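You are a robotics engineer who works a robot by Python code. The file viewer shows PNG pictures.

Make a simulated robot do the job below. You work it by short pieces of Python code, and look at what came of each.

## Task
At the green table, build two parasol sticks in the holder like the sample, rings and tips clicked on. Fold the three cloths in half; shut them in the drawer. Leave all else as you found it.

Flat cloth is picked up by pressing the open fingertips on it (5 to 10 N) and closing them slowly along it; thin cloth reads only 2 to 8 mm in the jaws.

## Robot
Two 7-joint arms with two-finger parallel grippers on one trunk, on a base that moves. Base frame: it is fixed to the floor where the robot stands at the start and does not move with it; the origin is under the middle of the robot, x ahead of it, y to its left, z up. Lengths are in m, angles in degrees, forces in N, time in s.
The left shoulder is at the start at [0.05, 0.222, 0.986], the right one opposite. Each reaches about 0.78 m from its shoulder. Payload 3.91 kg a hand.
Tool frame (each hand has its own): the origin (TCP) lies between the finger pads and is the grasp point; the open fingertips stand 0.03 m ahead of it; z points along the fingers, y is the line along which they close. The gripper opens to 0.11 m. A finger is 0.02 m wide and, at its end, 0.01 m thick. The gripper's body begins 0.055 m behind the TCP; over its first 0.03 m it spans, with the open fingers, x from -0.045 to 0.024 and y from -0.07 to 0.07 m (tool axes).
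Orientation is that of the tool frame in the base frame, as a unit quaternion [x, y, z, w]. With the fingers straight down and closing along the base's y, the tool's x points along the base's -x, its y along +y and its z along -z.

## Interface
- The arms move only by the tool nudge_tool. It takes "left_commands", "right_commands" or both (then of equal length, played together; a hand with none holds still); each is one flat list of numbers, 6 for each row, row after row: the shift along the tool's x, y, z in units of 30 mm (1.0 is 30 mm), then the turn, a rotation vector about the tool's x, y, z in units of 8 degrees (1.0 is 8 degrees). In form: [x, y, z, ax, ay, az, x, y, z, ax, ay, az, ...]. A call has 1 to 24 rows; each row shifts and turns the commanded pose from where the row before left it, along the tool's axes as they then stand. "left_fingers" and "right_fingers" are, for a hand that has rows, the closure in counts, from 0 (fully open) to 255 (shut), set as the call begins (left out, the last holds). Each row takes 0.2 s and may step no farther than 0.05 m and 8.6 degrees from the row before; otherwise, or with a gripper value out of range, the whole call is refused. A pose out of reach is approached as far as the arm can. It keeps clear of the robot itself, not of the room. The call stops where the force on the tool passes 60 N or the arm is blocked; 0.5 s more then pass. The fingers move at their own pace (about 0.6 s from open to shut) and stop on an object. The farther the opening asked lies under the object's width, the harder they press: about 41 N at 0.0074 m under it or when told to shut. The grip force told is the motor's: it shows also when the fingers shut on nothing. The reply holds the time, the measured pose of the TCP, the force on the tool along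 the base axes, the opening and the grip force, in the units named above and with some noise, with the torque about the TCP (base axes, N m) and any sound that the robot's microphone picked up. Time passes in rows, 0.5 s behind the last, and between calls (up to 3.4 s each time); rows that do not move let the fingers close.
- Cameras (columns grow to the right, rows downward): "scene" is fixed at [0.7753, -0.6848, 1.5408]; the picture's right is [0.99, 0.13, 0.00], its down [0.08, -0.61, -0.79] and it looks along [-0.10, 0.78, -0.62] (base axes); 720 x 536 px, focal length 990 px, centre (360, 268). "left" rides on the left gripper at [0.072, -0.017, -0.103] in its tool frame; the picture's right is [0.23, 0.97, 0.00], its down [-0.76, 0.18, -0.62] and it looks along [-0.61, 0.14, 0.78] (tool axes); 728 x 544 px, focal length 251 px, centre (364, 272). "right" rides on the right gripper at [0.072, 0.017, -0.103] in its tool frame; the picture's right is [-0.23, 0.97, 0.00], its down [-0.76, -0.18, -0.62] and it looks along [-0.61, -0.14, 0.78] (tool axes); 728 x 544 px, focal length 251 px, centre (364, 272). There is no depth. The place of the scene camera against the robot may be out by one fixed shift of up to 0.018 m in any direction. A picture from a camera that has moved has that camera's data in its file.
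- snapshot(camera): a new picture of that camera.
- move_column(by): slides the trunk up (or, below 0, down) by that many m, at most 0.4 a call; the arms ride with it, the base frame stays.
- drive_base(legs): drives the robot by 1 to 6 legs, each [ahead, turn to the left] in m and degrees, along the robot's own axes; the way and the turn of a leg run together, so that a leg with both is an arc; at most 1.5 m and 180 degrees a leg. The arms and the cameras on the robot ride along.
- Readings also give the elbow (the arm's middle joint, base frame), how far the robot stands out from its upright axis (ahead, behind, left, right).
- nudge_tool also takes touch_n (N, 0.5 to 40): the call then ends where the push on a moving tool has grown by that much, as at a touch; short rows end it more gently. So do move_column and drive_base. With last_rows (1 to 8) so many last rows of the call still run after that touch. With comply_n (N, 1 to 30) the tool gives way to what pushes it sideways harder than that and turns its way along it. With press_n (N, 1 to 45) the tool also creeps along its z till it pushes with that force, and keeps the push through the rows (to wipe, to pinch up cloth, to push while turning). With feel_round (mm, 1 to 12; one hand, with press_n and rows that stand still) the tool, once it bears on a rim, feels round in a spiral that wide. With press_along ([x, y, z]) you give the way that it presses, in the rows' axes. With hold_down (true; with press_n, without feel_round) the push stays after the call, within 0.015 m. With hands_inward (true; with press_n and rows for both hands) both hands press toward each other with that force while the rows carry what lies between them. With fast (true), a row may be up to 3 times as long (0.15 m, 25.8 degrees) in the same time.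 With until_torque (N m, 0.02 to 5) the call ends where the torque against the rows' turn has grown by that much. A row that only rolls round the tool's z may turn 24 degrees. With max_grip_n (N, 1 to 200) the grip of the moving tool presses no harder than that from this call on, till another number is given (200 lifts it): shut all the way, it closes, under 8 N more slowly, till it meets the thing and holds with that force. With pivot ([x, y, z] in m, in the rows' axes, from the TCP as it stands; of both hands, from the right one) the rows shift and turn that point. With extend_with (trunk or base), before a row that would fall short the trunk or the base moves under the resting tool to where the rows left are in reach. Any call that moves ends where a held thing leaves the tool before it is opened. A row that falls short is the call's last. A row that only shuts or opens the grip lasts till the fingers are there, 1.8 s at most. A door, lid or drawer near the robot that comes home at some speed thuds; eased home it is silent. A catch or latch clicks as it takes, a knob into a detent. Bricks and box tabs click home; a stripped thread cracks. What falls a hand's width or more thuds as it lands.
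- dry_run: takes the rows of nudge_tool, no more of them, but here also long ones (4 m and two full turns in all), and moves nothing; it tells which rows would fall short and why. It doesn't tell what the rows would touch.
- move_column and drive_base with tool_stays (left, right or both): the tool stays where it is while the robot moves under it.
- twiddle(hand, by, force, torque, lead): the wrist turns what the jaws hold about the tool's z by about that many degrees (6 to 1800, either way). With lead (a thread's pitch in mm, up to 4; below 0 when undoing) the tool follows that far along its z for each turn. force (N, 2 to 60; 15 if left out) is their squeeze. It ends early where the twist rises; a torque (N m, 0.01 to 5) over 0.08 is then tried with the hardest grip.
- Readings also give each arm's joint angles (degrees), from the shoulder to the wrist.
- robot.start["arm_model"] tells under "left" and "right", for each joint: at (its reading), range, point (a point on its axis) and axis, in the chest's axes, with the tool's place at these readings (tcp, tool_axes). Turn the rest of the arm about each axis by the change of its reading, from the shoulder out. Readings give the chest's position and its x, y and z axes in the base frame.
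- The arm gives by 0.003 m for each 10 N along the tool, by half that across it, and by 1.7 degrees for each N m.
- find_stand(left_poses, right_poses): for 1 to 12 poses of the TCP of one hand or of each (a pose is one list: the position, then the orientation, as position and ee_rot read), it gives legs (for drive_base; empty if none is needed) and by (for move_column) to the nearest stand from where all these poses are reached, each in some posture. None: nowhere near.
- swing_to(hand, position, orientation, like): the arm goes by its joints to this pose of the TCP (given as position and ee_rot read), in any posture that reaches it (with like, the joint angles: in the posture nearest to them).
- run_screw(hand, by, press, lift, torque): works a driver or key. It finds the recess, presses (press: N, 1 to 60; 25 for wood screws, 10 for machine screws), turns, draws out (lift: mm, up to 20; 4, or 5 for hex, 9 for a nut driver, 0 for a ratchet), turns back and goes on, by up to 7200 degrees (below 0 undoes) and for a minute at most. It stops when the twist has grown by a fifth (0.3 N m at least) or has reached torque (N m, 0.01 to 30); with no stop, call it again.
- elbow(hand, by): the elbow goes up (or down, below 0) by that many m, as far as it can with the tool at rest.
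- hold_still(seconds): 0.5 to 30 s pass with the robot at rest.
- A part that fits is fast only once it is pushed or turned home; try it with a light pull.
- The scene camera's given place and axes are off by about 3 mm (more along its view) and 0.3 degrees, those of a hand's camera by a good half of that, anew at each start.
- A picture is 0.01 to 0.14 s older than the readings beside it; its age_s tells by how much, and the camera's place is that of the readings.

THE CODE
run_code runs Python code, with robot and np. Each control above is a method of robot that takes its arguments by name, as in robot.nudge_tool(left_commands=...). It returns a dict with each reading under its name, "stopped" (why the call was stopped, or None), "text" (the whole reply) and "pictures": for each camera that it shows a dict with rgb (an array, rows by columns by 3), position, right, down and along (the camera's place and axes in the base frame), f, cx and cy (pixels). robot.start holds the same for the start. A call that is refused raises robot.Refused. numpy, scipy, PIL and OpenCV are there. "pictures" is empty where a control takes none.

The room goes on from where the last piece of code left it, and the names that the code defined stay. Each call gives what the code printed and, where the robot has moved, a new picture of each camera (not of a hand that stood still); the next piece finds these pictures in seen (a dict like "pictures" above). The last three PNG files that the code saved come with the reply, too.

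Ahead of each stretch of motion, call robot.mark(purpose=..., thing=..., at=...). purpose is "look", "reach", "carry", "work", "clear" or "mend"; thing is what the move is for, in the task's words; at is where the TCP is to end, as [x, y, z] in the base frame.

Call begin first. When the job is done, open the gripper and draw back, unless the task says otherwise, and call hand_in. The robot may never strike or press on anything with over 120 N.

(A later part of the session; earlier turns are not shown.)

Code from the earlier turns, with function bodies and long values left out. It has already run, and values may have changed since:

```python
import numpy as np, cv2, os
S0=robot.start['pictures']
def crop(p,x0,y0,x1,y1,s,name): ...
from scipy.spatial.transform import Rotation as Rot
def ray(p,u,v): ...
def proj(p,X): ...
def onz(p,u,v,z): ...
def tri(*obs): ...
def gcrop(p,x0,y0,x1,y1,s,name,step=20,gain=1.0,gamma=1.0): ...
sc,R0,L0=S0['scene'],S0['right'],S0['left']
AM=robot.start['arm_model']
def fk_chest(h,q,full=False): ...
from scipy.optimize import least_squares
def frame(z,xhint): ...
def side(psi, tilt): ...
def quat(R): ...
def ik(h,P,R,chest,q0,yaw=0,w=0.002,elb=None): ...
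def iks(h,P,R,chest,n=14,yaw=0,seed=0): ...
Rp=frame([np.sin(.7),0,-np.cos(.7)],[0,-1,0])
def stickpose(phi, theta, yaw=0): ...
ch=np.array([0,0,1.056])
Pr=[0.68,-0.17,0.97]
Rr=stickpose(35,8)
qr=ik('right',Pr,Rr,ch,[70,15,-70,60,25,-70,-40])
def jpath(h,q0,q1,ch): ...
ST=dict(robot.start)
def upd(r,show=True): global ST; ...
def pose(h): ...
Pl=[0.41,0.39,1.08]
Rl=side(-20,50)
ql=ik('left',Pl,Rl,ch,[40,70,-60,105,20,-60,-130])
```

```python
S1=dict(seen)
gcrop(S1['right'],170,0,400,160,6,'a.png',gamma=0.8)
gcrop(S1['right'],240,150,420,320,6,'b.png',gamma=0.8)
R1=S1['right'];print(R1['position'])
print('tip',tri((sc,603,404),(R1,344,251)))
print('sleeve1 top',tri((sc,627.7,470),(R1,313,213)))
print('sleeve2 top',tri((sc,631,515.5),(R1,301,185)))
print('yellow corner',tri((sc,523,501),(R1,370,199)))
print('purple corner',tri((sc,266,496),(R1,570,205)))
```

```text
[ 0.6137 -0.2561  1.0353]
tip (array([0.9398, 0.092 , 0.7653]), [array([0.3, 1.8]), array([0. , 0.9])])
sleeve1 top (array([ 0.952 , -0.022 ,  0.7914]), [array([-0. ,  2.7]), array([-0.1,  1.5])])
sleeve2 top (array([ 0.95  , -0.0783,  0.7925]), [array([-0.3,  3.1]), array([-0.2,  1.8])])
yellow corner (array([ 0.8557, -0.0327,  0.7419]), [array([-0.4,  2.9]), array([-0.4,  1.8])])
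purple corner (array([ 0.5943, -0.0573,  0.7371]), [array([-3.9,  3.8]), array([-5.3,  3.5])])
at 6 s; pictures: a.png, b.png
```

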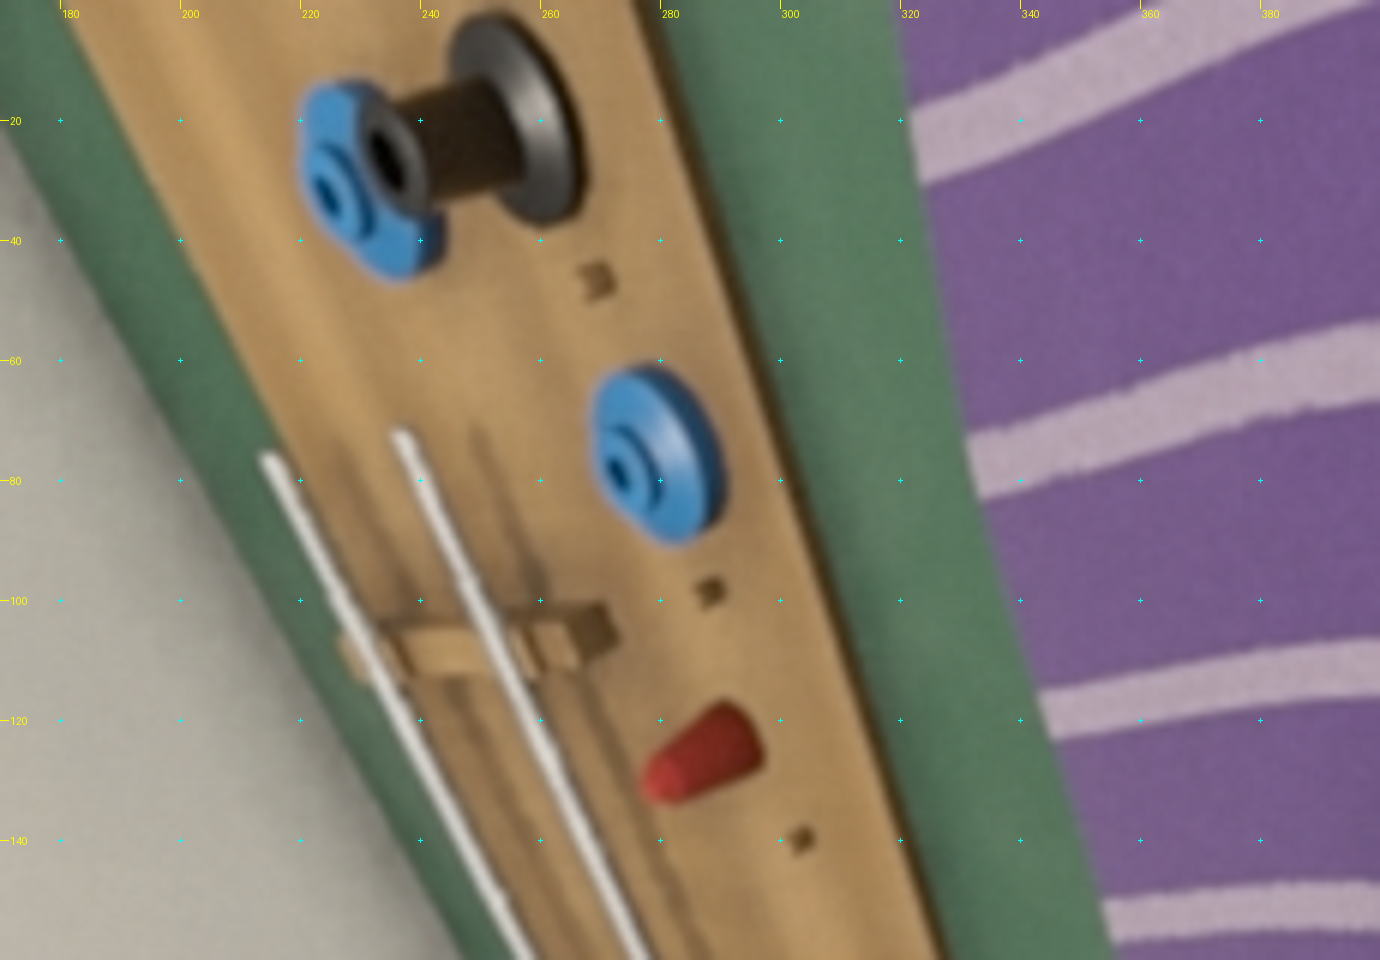

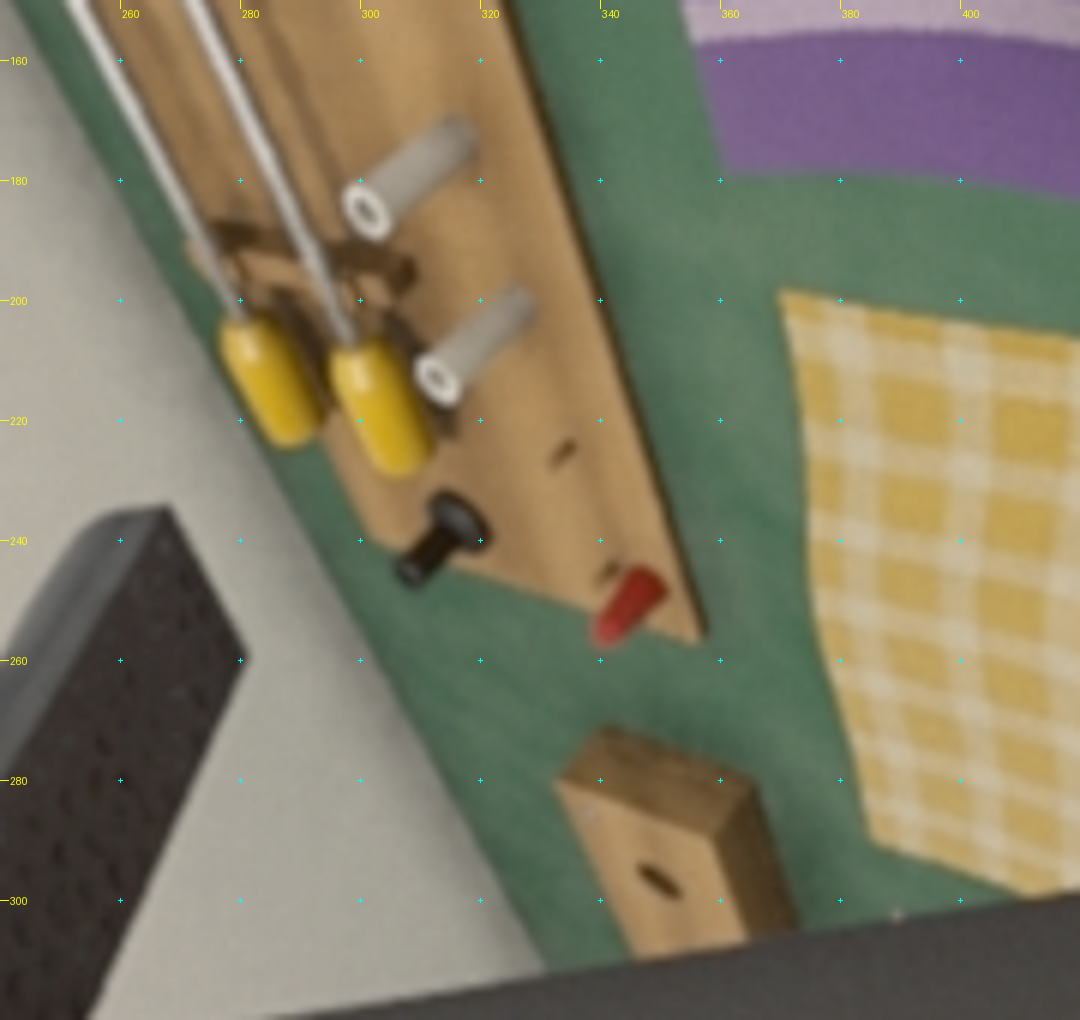

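```python
for n,(u,v,z) in dict(run2=(256,20,.752),ring2=(231,29,.757),ring1=(279,76,.757),tip2=(292,122,.749),sl2=(316,173,.749),sl1=(326,201,.749),run1=(316,237,.752),tip1=(347,248,.749),rodA_end=(236.5,71,.775),rodA_h=(298,207,.775),hA_end=(308,228,.775),rodB_end=(214.5,75,.775),rodB_h=(280,203,.775),rest1=(252,106,.772),rest2=(294,194,.772),wall1=(170,20,.742),wall2=(331,311,.742),hole1=(350,297,.785),board=(357,256,.749),board2=(301,240,.749)).items():
    print(n,onz(R1,u,v,z).round(3))
print('hole1',tri((sc,623.5,300.5),(R1,350,297)))
print('handleA neck',tri((sc,686.5,480),(R1,298,207)))
print('runner top',tri((sc,693.7,401.5),(R1,308.5,245)))
```

```text
run2 [ 0.951 -0.272  0.752]
ring2 [ 0.998 -0.273  0.757]
ring1 [ 0.943 -0.218  0.757]
tip2 [ 0.962 -0.161  0.749]
sl2 [ 0.952 -0.079  0.749]
sl1 [ 0.954 -0.023  0.749]
run1 [1.032 0.085 0.752]
tip1 [0.945 0.096 0.749]
rodA_end [ 1.001 -0.235  0.775]
rodA_h [ 1.01  -0.017  0.775]
hA_end [1.011 0.035 0.775]
rodB_end [ 1.057 -0.236  0.775]
rodB_h [ 1.065 -0.019  0.775]
rest1 [ 1.008 -0.193  0.772]
rest2 [ 1.008 -0.045  0.772]
wall1 [ 1.153 -0.306  0.742]
wall2 [1.169 0.498 0.742]
hole1 [0.96  0.242 0.785]
board [0.922 0.114 0.749]
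board2 [1.105 0.116 0.749]
hole1 (array([0.973 , 0.2618, 0.7756]), [array([0.1, 0.3]), array([0. , 0.2])])
handleA neck (array([ 1.0118, -0.0143,  0.776 ]), [array([-0. ,  3.1]), array([-0.1,  1.6])])
runner top (array([1.0313, 0.0881, 0.7828]), [array([0.5, 3.4]), array([-0. ,  1.6])])
at 6 s; pictures: none, as the robot has not moved
```

```python
robot.mark(purpose='reach',thing='first parasol stick',at=[0.93,-0.17,0.97])
r=upd(robot.drive_base(legs=[[0.25,0]]))
```

```text
time: 8.3
left_position: [0.6822, 0.3714, 0.8914]
left_ee_rot: [-0.002, 1.0, 0.001, 0.0]
left_ft_force: [-1.7, 0.5, -0.3]
left_torque: [0.02, -0.24, -0.02]
left_width: 0.11
left_gripper_force: 0.0
left_joint angles: [-40.5, 125.3, 26.1, 98.4, 114.7, -68.3, 23.5]
right_position: [0.9295, -0.1661, 0.9702]
right_ee_rot: [0.688, -0.657, 0.164, -0.26]
right_ft_force: [1.4, 2.2, 2.2]
right_torque: [-0.31, 0.04, -0.16]
right_width: 0.11
right_gripper_force: 0.2
right_joint angles: [79.4, 20.8, -51.2, 60.1, 52.5, -79.2, -63.9]
robot x, y, heading: [0.2492, 0.0003, 0.2]
stands out: [0.75, 0.29, 0.53, 0.39]
chest position: [0.2487, 0.0004, 1.056]
at 8 s; pictures: scene, right, left
```

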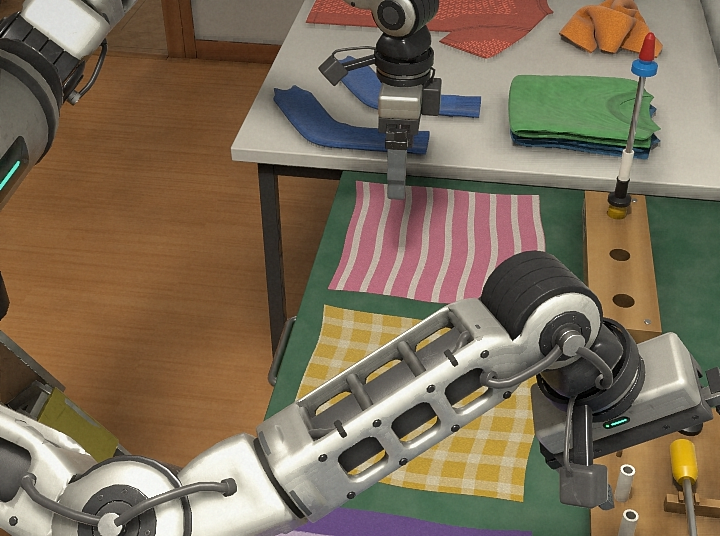

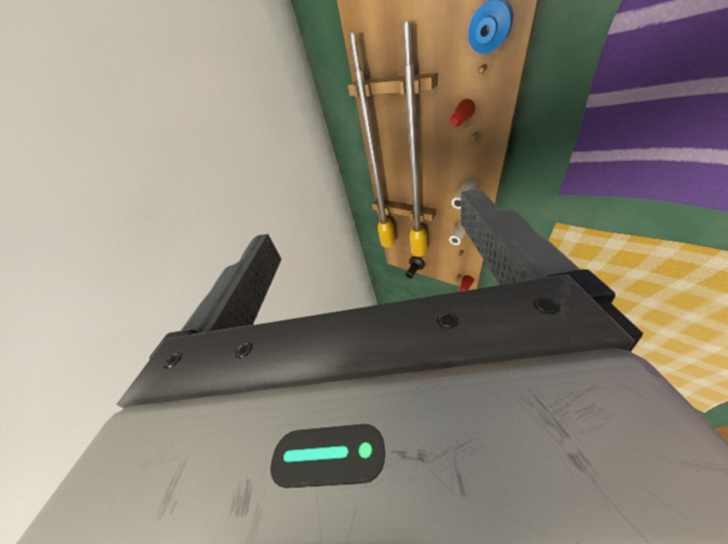

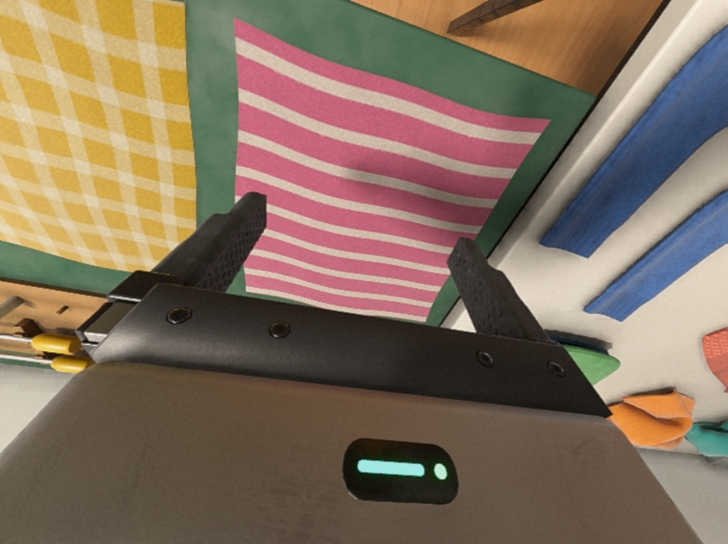

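```python
S2=dict(seen);R2=S2['right'];L2=S2['left']
gcrop(S2['scene'],0,0,260,536,2.2,'a.png',gamma=0.7)
gcrop(R2,335,0,525,150,7,'b.png',gamma=0.9,step=10)
gcrop(R2,355,170,505,300,8,'c.png',gamma=0.9,step=10)
def ony(p,u,v,y):
    o,d=ray(p,u,v); return o+d*(y-o[1])/d[1]
for u,v in[(58,110),(8,300),(0,250),(20,180),(0,330),(60,390),(120,445)]:
    print(u,v,ony(sc,u,v,0).round(3),ony(sc,u,v,0.1).round(3),ony(sc,u,v,0.25).round(3))
```

```text
58 110 [ 0.436 -0.     1.141] [0.387 0.1   1.082] [0.312 0.25  0.994]
8 300 [0.344 0.    0.927] [0.281 0.1   0.837] [0.187 0.25  0.703]
0 250 [0.35  0.    0.988] [0.288 0.1   0.907] [0.195 0.25  0.786]
20 180 [0.387 0.    1.068] [0.331 0.1   0.999] [0.246 0.25  0.895]
0 330 [0.326 0.    0.886] [0.261 0.1   0.79 ] [0.162 0.25  0.647]
60 390 [0.373 0.    0.808] [0.315 0.1   0.701] [0.226 0.25  0.541]
120 445 [0.426 0.    0.732] [0.375 0.1   0.613] [0.298 0.25  0.436]
at 8 s; pictures: a.png, b.png, c.png
```

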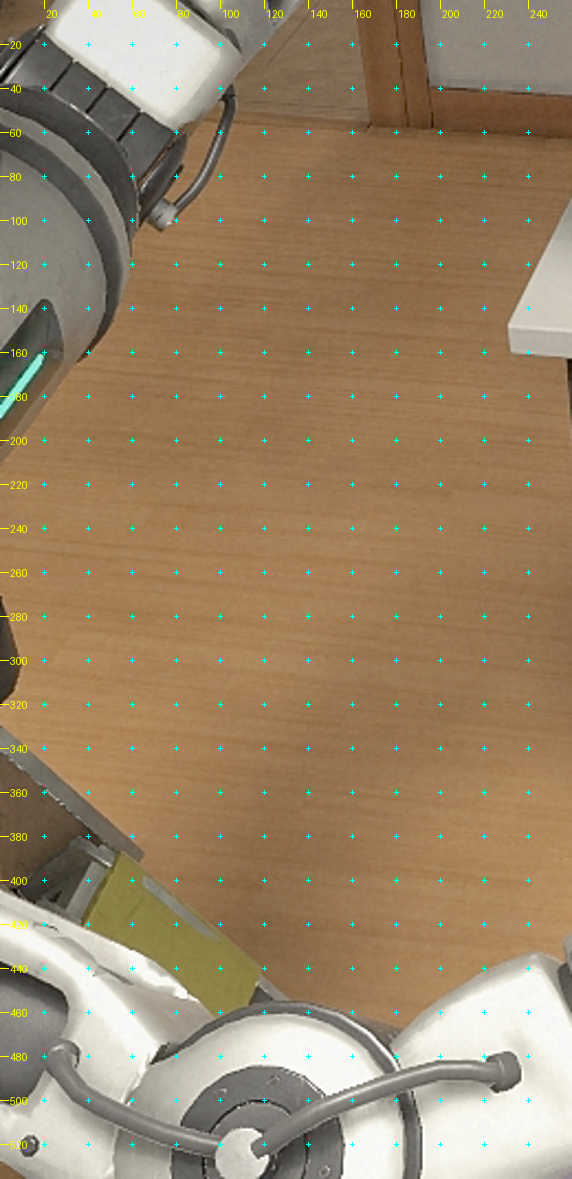

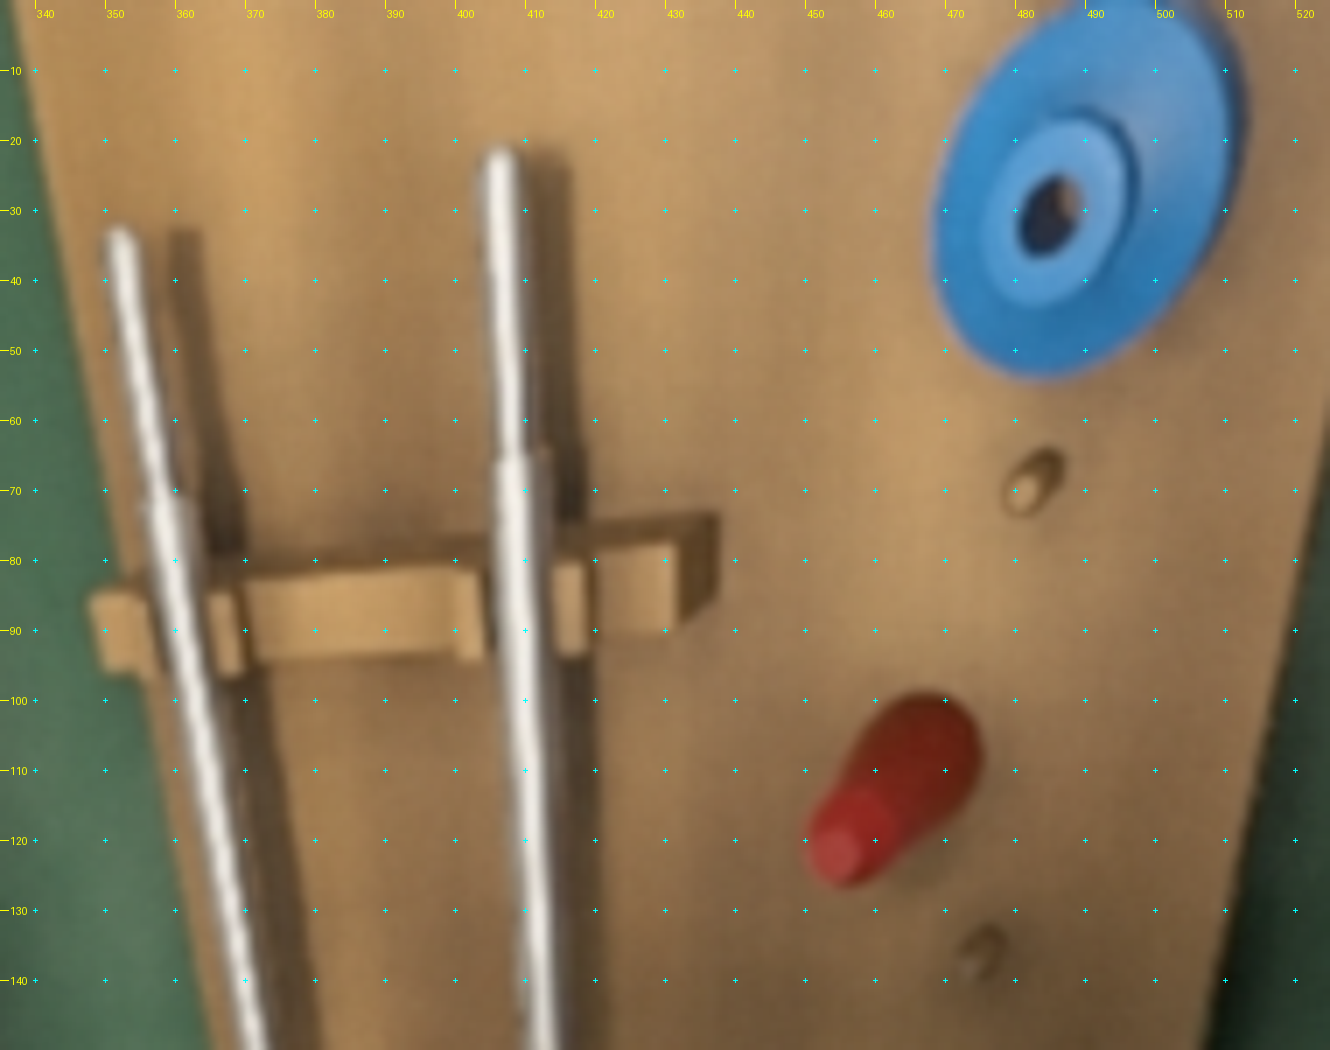

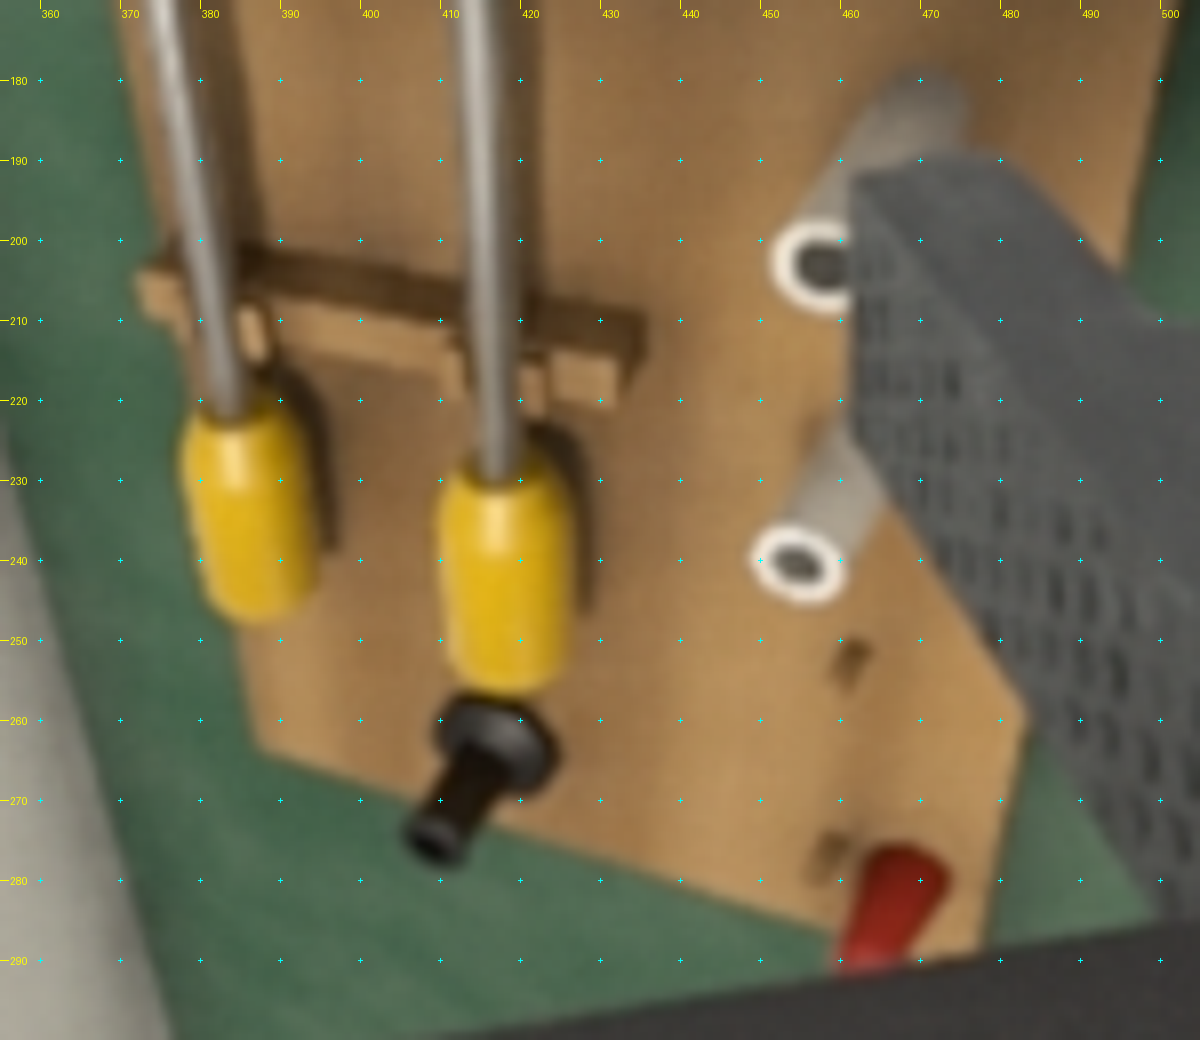

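```python
P={}
for n,a,b in [('A_end',(236.3,71),(406.3,21)),('B_end',(214.3,75),(352,32.5)),('A_step',(247,95),(409.3,65)),('A_neck',(298,207),(417.2,229)),('B_neck',(280,203),(383.5,221)),('sl1top',(313,213),(454.7,240.5)),('sl2top',(301,185),(457.5,203)),('run1top',(308.5,245),(409.2,275.5)),('tip2top',(279.5,130.5),(454.5,122)),('ring1top',(273,78.7),(484.7,31)),('boardc',(301,240),(387,264)),('boardc2',(356.5,256.5),(477.5,289)),('peg',(287.5,99),(481,71))]:
    X,e=tri((R1,*a),(R2,*b));P[n]=X;print(n,X,e)
print(tri((R1,370,199),(R2,555,224)),tri((R1,360.5,179),(R2,560,193)))
print(tri((S0['right'],618,279.5),(L2,234,18)), tri((S1['left'],252,285),(L2,234,18)),tri((S1['left'],433,315),(L2,550,121)))
print('blue leg',onz(R0,35,18,0),'spool',onz(R0,20,410,0.8))
```

```text
A_end [ 0.9938 -0.2354  0.7799] [array([-0.1, -0.2]), array([-0. ,  0.5])]
B_end [ 1.048  -0.2371  0.7803] [array([-0.1, -0.2]), array([0. , 0.5])]
A_step [ 0.9932 -0.208   0.7814] [array([0.1, 0.3]), array([-0. , -0.4])]
A_neck [ 0.9991 -0.0243  0.7824] [array([0., 0.]), array([-0.,  0.])]
B_neck [ 1.0565 -0.0234  0.7796] [array([ 0.1, -0.2]), array([-0.1,  0.4])]
sl1top [ 0.941  -0.0316  0.7977] [array([ 0., -0.]), array([-0.1,  0.1])]
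sl2top [ 0.94   -0.0857  0.7977] [array([ 0. , -0.1]), array([-0.1,  0.2])]
run1top [1.0176 0.0743 0.7898] [array([-0.1,  0.4]), array([ 0.1, -0.5])]
tip2top [ 0.95   -0.1628  0.7864] [array([0.1, 0.3]), array([ 0. , -0.3])]
ring1top [ 0.9338 -0.2194  0.7754] [array([0., 0.]), array([-0. ,  0.1])]
boardc [1.0822 0.0988 0.7621] [array([ 0.1, -0.1]), array([-0.1,  0.1])]
boardc2 [0.9137 0.1021 0.7575] [array([ 0.3, -0.8]), array([-0.4,  1.1])]
peg [ 0.9374 -0.1931  0.762 ] [array([0.1, 0.4]), array([ 0. , -0.5])]
(array([ 0.847 , -0.0426,  0.7504]), [array([0., 0.]), array([-0.,  0.])]) (array([ 0.853 , -0.0806,  0.7534]), [array([ 0.1, -1. ]), array([-0.6,  1.6])])
(array([0.6026, 0.2605, 0.7509]), [array([-0.7,  0.6]), array([ 0.9, -1.2])]) (array([0.6035, 0.2607, 0.7542]), [array([ 0.3, -0. ]), array([-0.5, -0.2])]) (array([0.6059, 0.5098, 0.7527]), [array([0.6, 0.4]), array([-1.3, -0.4])])
blue leg [ 0.0088 -0.8741  0.    ] spool [ 0.6449 -0.692   0.8   ]
at 8 s; pictures: none, as the robot has not moved
```

```python
ch=np.array([0.397,0.026,1.056])
q=[60,15,-70,80,20,-80,-50]
for nm,Pp,R in [('hover',[0.9295,-0.166,0.97],stickpose(35,8)),('pickA',[0.992,-0.114,0.802],stickpose(12,10,-1.9)),('pickB',[1.05,-0.114,0.802],stickpose(12,10,-1.9)),('mid',[0.97,0.1,0.97],stickpose(15,10,-1.9)),('hole2',[0.955,0.343,0.895],side(25,10)),('top2',[0.958,0.345,1.06],side(25,30)),('bot2',[0.958,0.345,0.84],side(25,30)),('run2',[0.925,-0.272,0.795],side(0,35)),('run1',[1.0,0.07,0.795],side(25,35))]:
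    o=ik('right',Pp,R,ch,q,yaw=20);q=o[0];print(nm,o[0].round(0),round(o[1],4),o[3].round(2))
robot.mark(purpose='reach',thing='first parasol stick',at=[0.93,-0.166,0.97])
r=upd(robot.drive_base(legs=[[0.15,20]],tool_stays='right'))
```

```text
hover [ 69.  84. -53. 124.  71. -79. -33.] 0.0 [ 0.67 -0.42  1.05]
pickA [ 60.  59. -62.  91.  73. -76. -41.] 0.0 [ 0.74 -0.35  0.98]
pickB [ 65.  51. -63.  73.  73. -77. -51.] 0.0 [ 0.77 -0.31  0.98]
mid [ 86.  26. -65.  80.  70. -98. -21.] 0.0 [ 0.82 -0.18  1.04]
hole2 [  91.  -11. -120.   63.   14.  -63.  -66.] 0.0 [0.77 0.   1.05]
top2 [ 106.   -9.  -95.   56.   52.  -65. -109.] 0.0 [ 0.76 -0.01  1.13]
bot2 [  84.  -11. -108.   53.   30.  -56.  -89.] 0.0 [0.76 0.   1.02]
run2 [  77.   98. -113.  124.    1.  -43.  -82.] 0.0 [ 0.6  -0.45  1.05]
run1 [  81.   41. -107.  100.   17.  -51.  -90.] 0.0 [ 0.8  -0.26  1.01]
time: 12.3
left_position: [0.682, 0.5226, 0.8918]
left_ee_rot: [-0.175, 0.985, 0.0, 0.001]
left_ft_force: [-0.8, 0.4, 0.1]
left_torque: [-0.11, -0.11, -0.02]
left_width: 0.11
left_gripper_force: 0.0
left_joint angles: [-40.3, 125.1, 25.9, 98.5, 114.6, -68.3, 23.7]
right_position: [0.932, -0.1691, 0.9708]
right_ee_rot: [0.687, -0.657, 0.166, -0.261]
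right_ft_force: [-1.3, 1.5, 1.7]
right_torque: [-0.18, -0.16, -0.18]
right_width: 0.11
right_gripper_force: 0.1
right_joint angles: [48.9, 81.6, -31.2, 123.9, 70.2, -82.2, -34.9]
robot x, y, heading: [0.3996, 0.0243, 19.8]
stands out: [0.5, 0.29, 0.53, 0.58]
chest position: [0.3992, 0.0269, 1.056]
at 12 s; pictures: scene, right, left
```

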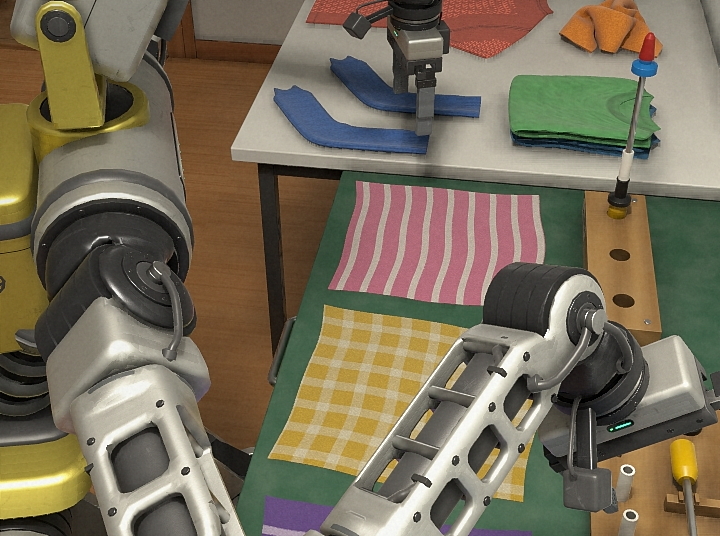

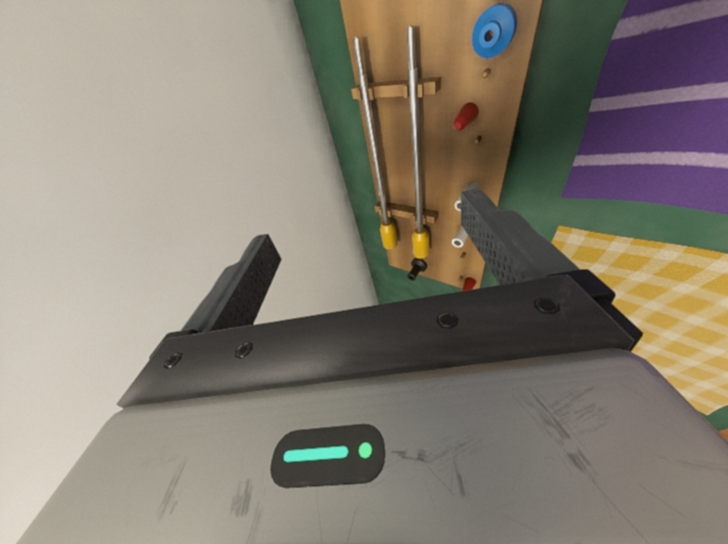

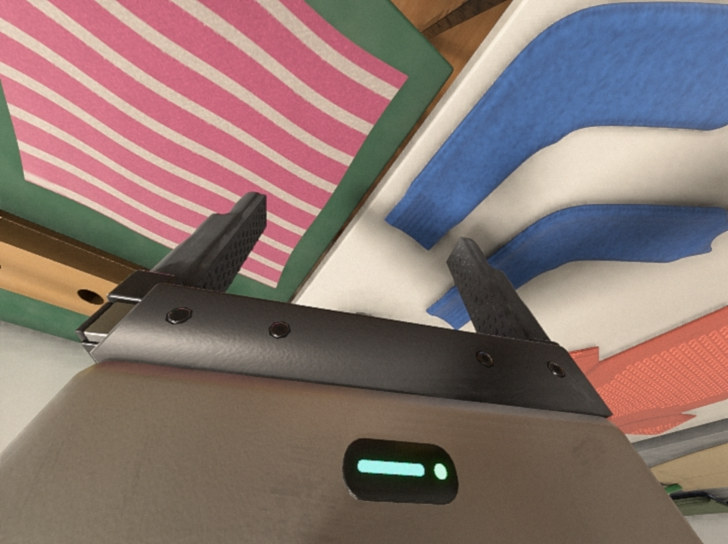

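```python
S3=dict(seen);R3=S3['right']
for n in('A_end','B_end','A_neck','ring1top','tip2top','sl1top'):print(n,proj(R3,P[n]).round(1))
from scipy.interpolate import CubicSpline,PchipInterpolator
from scipy.spatial.transform import RotationSpline,Slerp
def cnt(w): return int(np.clip(round(255*(1-w/0.11)),0,255))
def plan(P0,R0_,wps,step=0.04,turn=7.5,n=None,ease=True):
    Ps=np.array([P0]+[w[0] for w in wps],float);Rs=[R0_]
    for w in wps: Rs.append(Rs[-1] if w[1] is None else w[1])
    RR=Rot.from_matrix(np.array(Rs))
    seg=[max(np.linalg.norm(Ps[i+1]-Ps[i])/step,np.degrees((RR[i].inv()*RR[i+1]).magnitude())/turn,1e-3) for i in range(len(wps))]
    t=np.r_[0,np.cumsum(seg)]
    fp=PchipInterpolator(t,Ps) if len(wps)>1 else (lambda s:np.array([np.interp(s,t,Ps[:,k]) for k in range(3)]).T)
    sl=Slerp(t,RR)
    ss=np.linspace(0,t[-1],400);pp=fp(ss);rr=sl(ss)
    d=np.maximum(np.linalg.norm(np.diff(pp,axis=0),axis=1)/step,np.degrees((rr[:-1].inv()*rr[1:]).magnitude())/turn)+1e-9
    L=np.r_[0,np.cumsum(d)]
    N=n or max(1,int(np.ceil(L[-1]+(1.0 if ease and L[-1]>1 else 0))))
    w=np.ones(N)
    if ease and N>=3: w[0]=.55;w[-1]=.45
    s=np.interp(np.cumsum(w)/w.sum()*L[-1],L,ss);s=np.clip(s,0,t[-1])
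    return list(zip(fp(s),sl(s).as_matrix()))
def torows(P0,R0_,poses):
    rows=[];p,R=P0,R0_
    for p1,R1_ in poses:
        rows+=list(R.T@(p1-p)/0.03)+list(np.degrees(Rot.from_matrix(R.T@R1_).as_rotvec())/8);p,R=p1,R1_
    return [float(v) for v in rows]
LOG=[]
def go(h,wps,grip=None,step=0.04,turn=7.5,n=None,still=0,show=True,ease=True,dry=False,start=None,**kw):
    P0,R0_=start or pose(h)
    poses=plan(P0,R0_,wps,step,turn,n,ease)
    rows=torows(P0,R0_,poses)+[0.0]*6*still
    if dry:
        out=robot.dry_run(**{h+'_commands':rows[:144]});print(len(rows)//6,'rows',out['text']);return out
    for i in range(0,len(rows),144):
        a={h+'_commands':rows[i:i+144]}
        if grip is not None:a[h+'_fingers']=grip
        r=upd(robot.nudge_tool(**a,**kw),False)
        if r['stopped']:break
    if show:rep(h,r)
    return r
def rep(h,r):
    o='left' if h=='right' else 'right'
    print(' | '.join(l for l in r['text'].split('\n') if not any(l.startswith(s) for s in(o+'_','chest axes','trunk','robot x','stands')) ))
    if r['stopped']:print('STOPPED',r['stopped'])
def snap(c): 
    r=robot.snapshot(camera=c);return r['pictures'][c]
RA=stickpose(12,10,-1.5)
gA=np.array([0.9968,-0.114,0.781])
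robot.mark(purpose='reach',thing='first parasol stick',at=list(gA-RA[:,2]*0.022))
r=go('right',[(gA-RA[:,2]*0.075,RA)],grip=cnt(0.032))
```

```text
A_end [410.2  25.6]
B_end [355.9  36.7]
A_neck [419.6 230.9]
ring1top [488.5  35.3]
tip2top [457.8 124.8]
sl1top [457.3 242.7]
time: 13.7 | right_position: [0.9808, -0.1265, 0.8525] | right_ee_rot: [-0.699, 0.703, -0.012, 0.133] | right_ft_force: [-0.3, 0.8, 2.4] | right_torque: [-0.05, 0.07, 0.07] | right_width: 0.032 | right_gripper_force: 0.0 | right_joint angles: [51.1, 58.2, -40.7, 96.3, 69.7, -90.8, -43.2] | right_elbow: [0.737, -0.349, 0.962] | right joints allow a turn about the tool's z of: [230.0, -130.0] | chest position: [0.3993, 0.0269, 1.056]
at 14 s; pictures: scene, right
```

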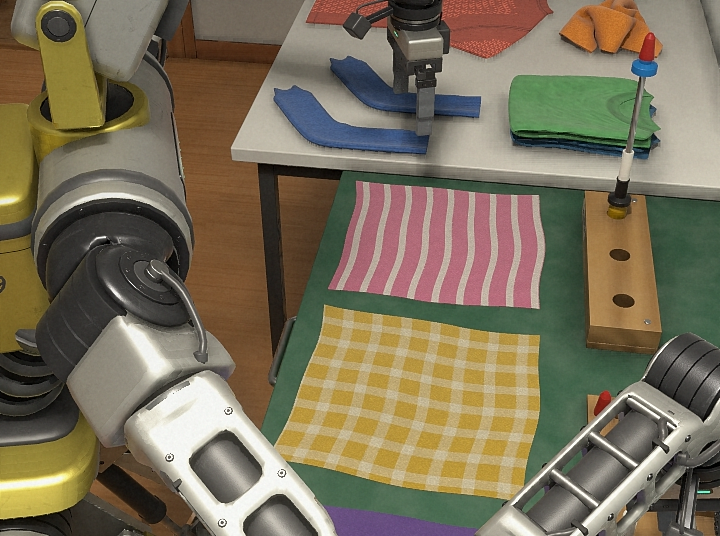

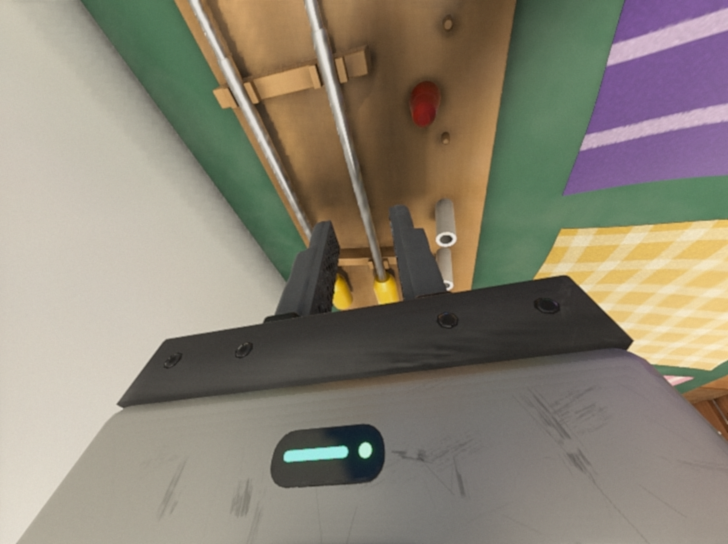

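```python
S4=dict(seen);R4=S4['right']
gcrop(R4,190,0,480,160,5,'a.png',step=10,gamma=0.85)
gcrop(R4,290,180,480,320,7,'b.png',step=10,gamma=0.8)
gcrop(R3,335,0,525,150,7,'c.png',gamma=0.9,step=10)
for n in('A_step','A_neck','B_neck','tip2top','sl1top','sl2top','peg'):print(n,proj(R4,P[n]).round(1))
print(proj(R4,gA))
```

```text
A_step [320.1  27.7]
A_neck [383.  278.8]
B_neck [331.  278.8]
tip2top [423.4 118.7]
sl1top [444.8 285.4]
sl2top [445.5 239.5]
peg [446.   26.5]
[363.1884 201.3622]
at 14 s; pictures: a.png, b.png, c.png
```

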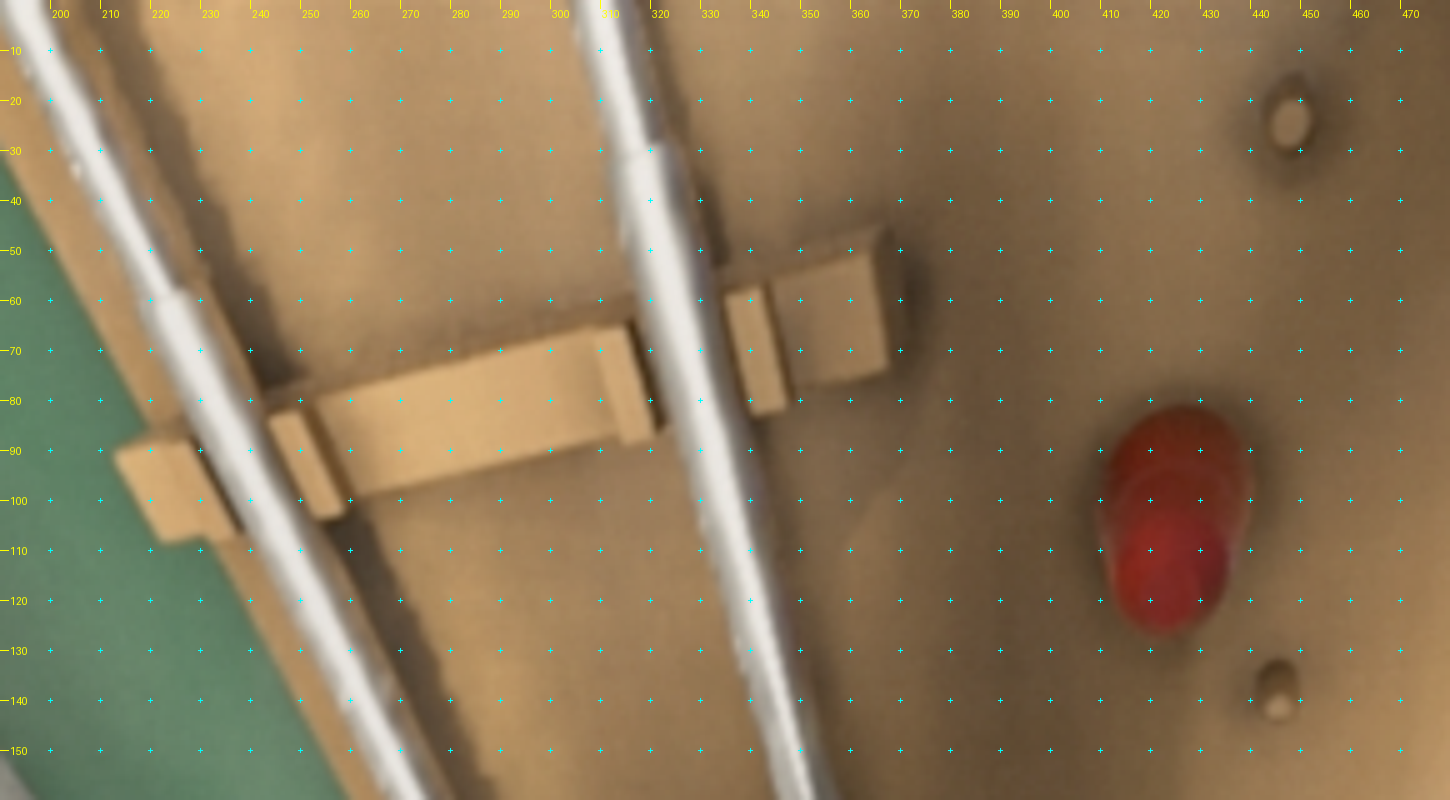

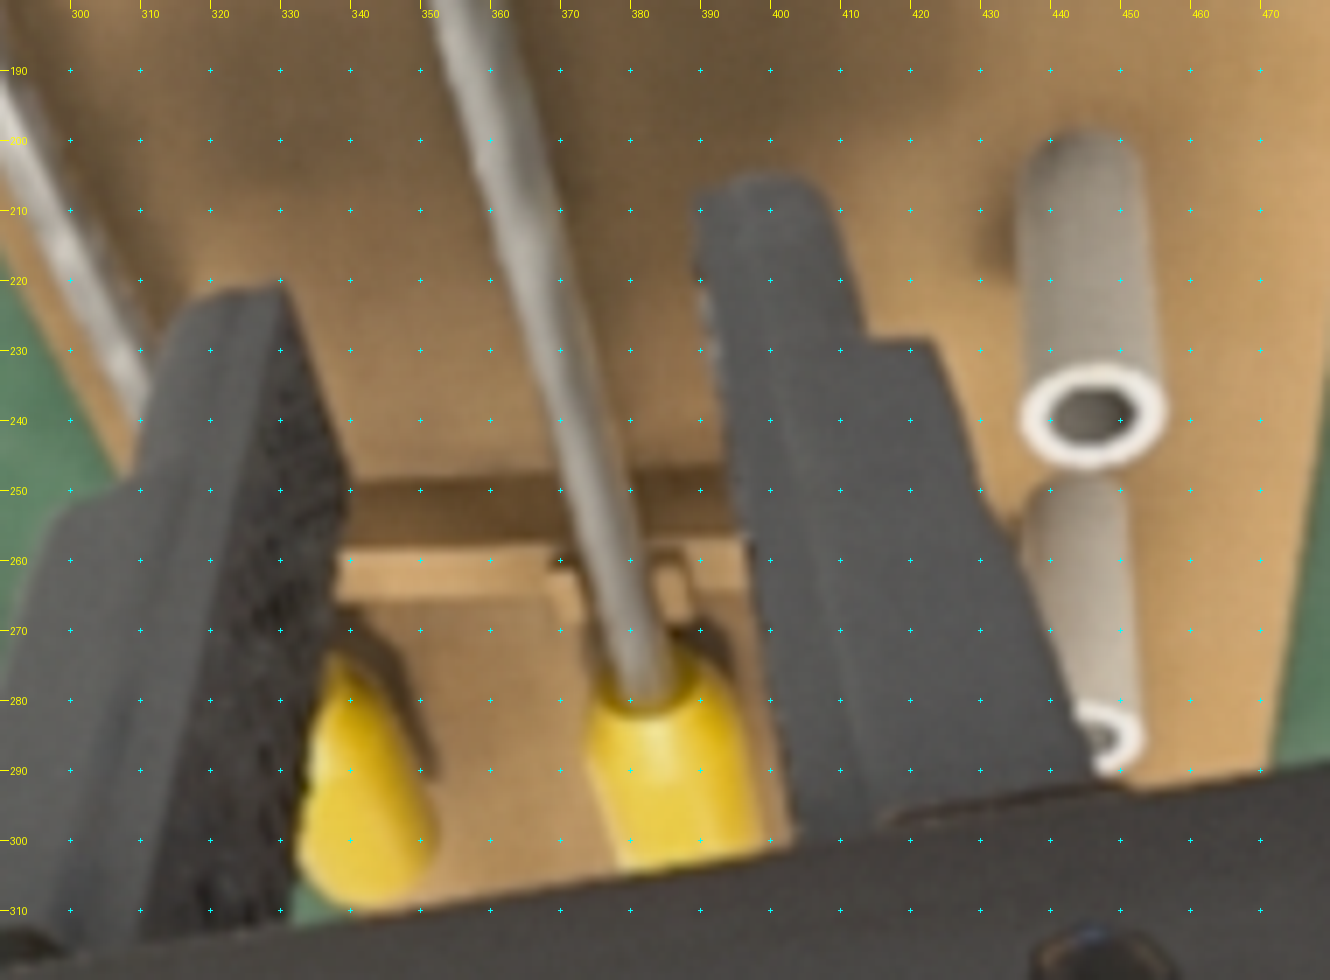

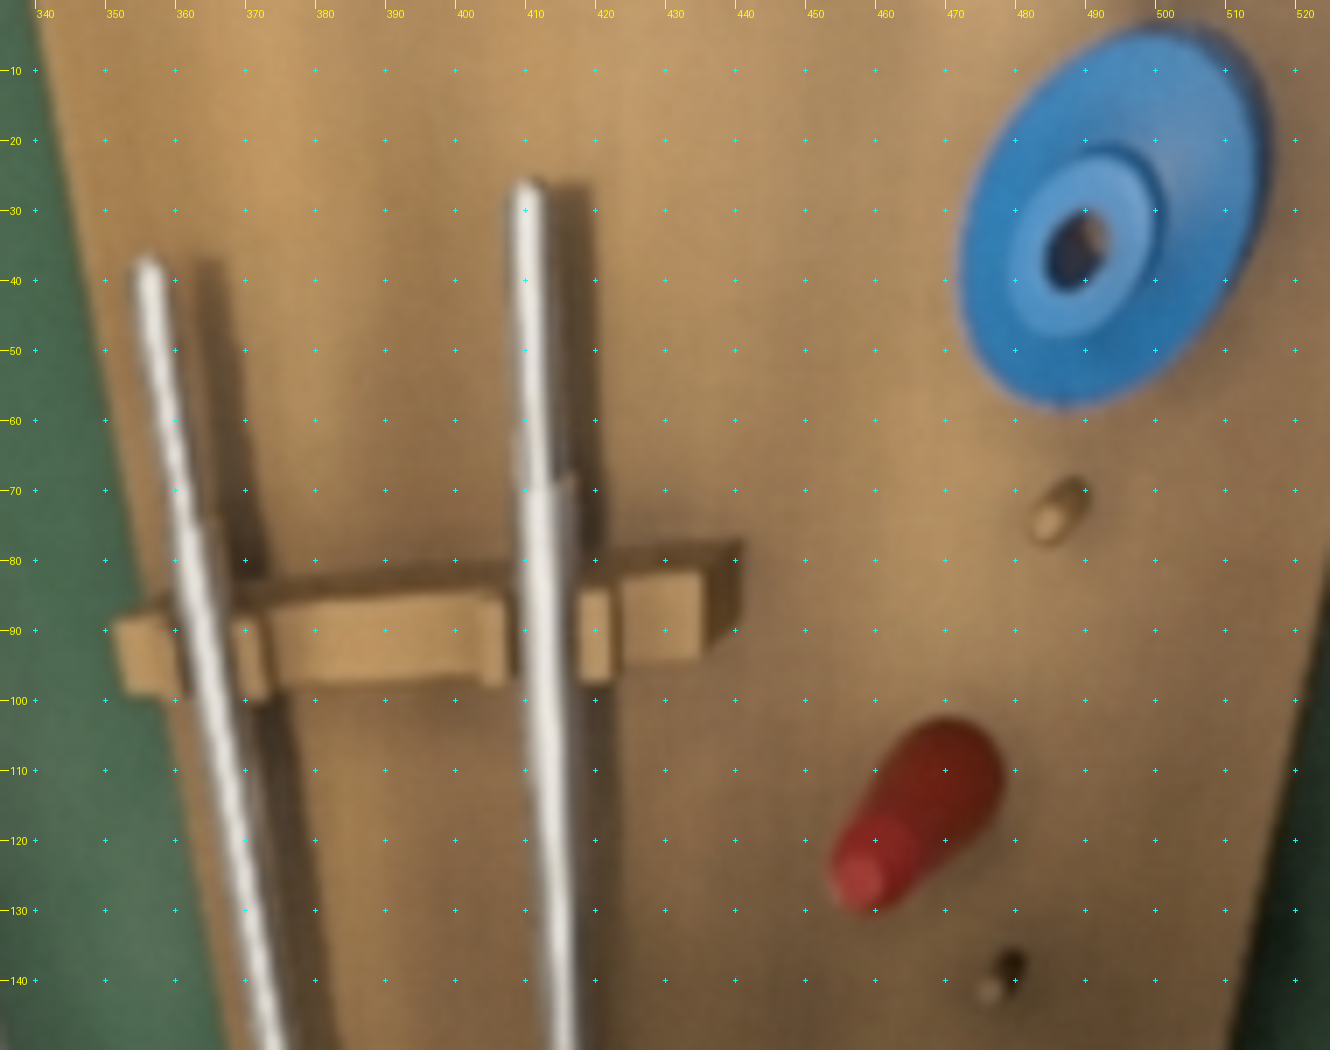

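```python
print('rest foot',tri((R2,438,73),(R4,368.5,46),(R3,441.3,77)))
print('rest top',tri((R2,431.5,77.5),(R4,363.5,50.5),(R3,435,81.5)))
print('cheek',tri((R2,418.5,80.3),(R4,342,57.5),(R3,422,84.3)))
print('step',tri((R1,247,95),(R2,409.3,65),(R4,320.5,29),(R3,413,69)))
print('neck',tri((R1,298,207),(R2,417.2,229),(R4,382,277.5)))
r=go('right',[(gA-RA[:,2]*0.022,RA)],step=0.025)
r=go('right',[(pose('right')[0],None)],grip=255,n=1,still=2)
GA=pose('right')
```

```text
rest foot (array([ 0.9771, -0.194 ,  0.7571]), [array([-0.1,  0.3]), array([0.1, 0.1]), array([-0. , -0.4])])
rest top (array([ 0.9773, -0.1944,  0.7716]), [array([-0. ,  0.2]), array([0.3, 0.4]), array([-0.1, -0.4])])
cheek (array([ 0.9874, -0.1949,  0.7772]), [array([-0.1,  0.2]), array([0.5, 0.7]), array([-0.1, -0.5])])
step (array([ 0.9931, -0.2078,  0.7814]), [array([0.2, 0.5]), array([ 0., -0.]), array([-0.1, -0.6]), array([-0.1, -0.5])])
neck (array([ 1.0001, -0.0236,  0.7811]), [array([ 0.2, -0.1]), array([-0.3, -0.3]), array([0.3, 0.8])])
time: 14.9 | right_position: [0.9923, -0.1175, 0.8031] | right_ee_rot: [-0.699, 0.702, -0.016, 0.137] | right_ft_force: [-0.1, 2.8, 1.7] | right_torque: [-0.34, -0.26, -0.12] | right_width: 0.032 | right_gripper_force: 0.2 | right_joint angles: [47.3, 55.1, -43.0, 92.0, 65.4, -84.2, -44.8] | right_elbow: [0.737, -0.338, 0.944] | right joints allow a turn about the tool's z of: [290.0, -130.0] | chest position: [0.3992, 0.0269, 1.056]
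time: 15.8 | right_position: [0.9924, -0.1175, 0.8032] | right_ee_rot: [-0.699, 0.702, -0.015, 0.138] | right_ft_force: [0.1, 2.9, 2.1] | right_mean force: [-0.03, 2.9, 1.88] | right_torque: [-0.36, -0.24, -0.14] | right_width: 0.0062 | right_gripper_force: 40.9 | right_joint angles: [47.3, 55.1, -42.9, 92.0, 65.4, -84.2, -44.7] | right_elbow: [0.737, -0.338, 0.944] | right joints allow a turn about the tool's z of: [290.0, -130.0] | chest position: [0.3993, 0.0269, 1.056]
at 16 s; pictures: scene, right
```

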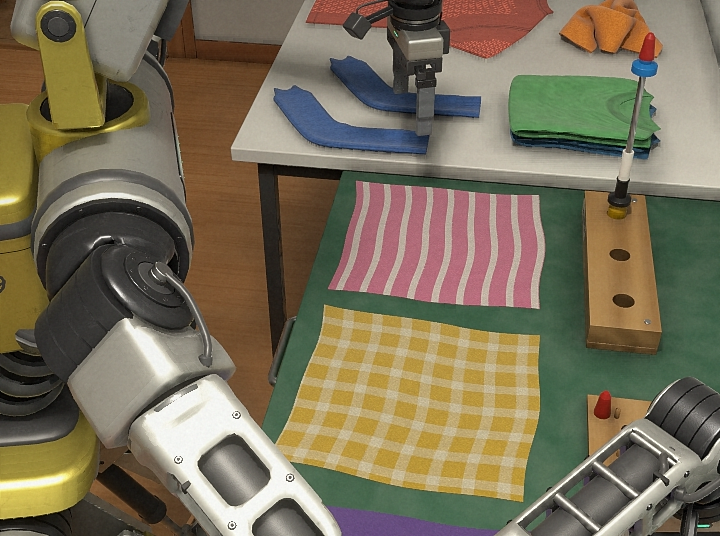

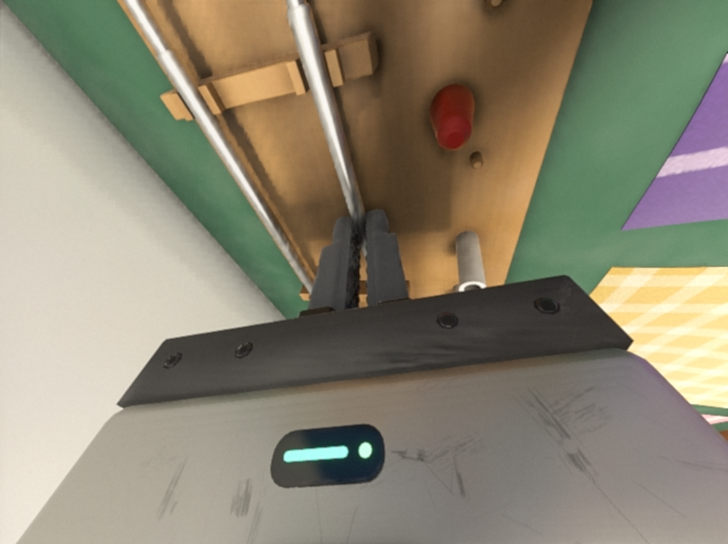

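```python
S5=dict(seen)
robot.mark(purpose='carry',thing='first parasol stick',at=[0.955,0.34,0.89])
p0,R_=pose('right')
r=go('right',[(p0+[0,0,0.045],None),(p0+[0.002,0.06,0.115],None),([0.998,0.18,0.945],None)])
```

```text
time: 18.4 | right_position: [1.0, 0.1804, 0.9435] | right_ee_rot: [-0.699, 0.702, -0.016, 0.136] | right_ft_force: [0.8, 0.7, 1.5] | right_torque: [-0.11, -0.07, 0.08] | right_width: 0.0062 | right_gripper_force: 40.9 | right_joint angles: [82.1, 5.1, -53.4, 52.6, 54.5, -97.4, -32.3] | right_elbow: [0.804, -0.074, 1.027] | right joints allow a turn about the tool's z of: [230.0, -140.0] | chest position: [0.3993, 0.027, 1.056]
at 18 s; pictures: scene, right
```

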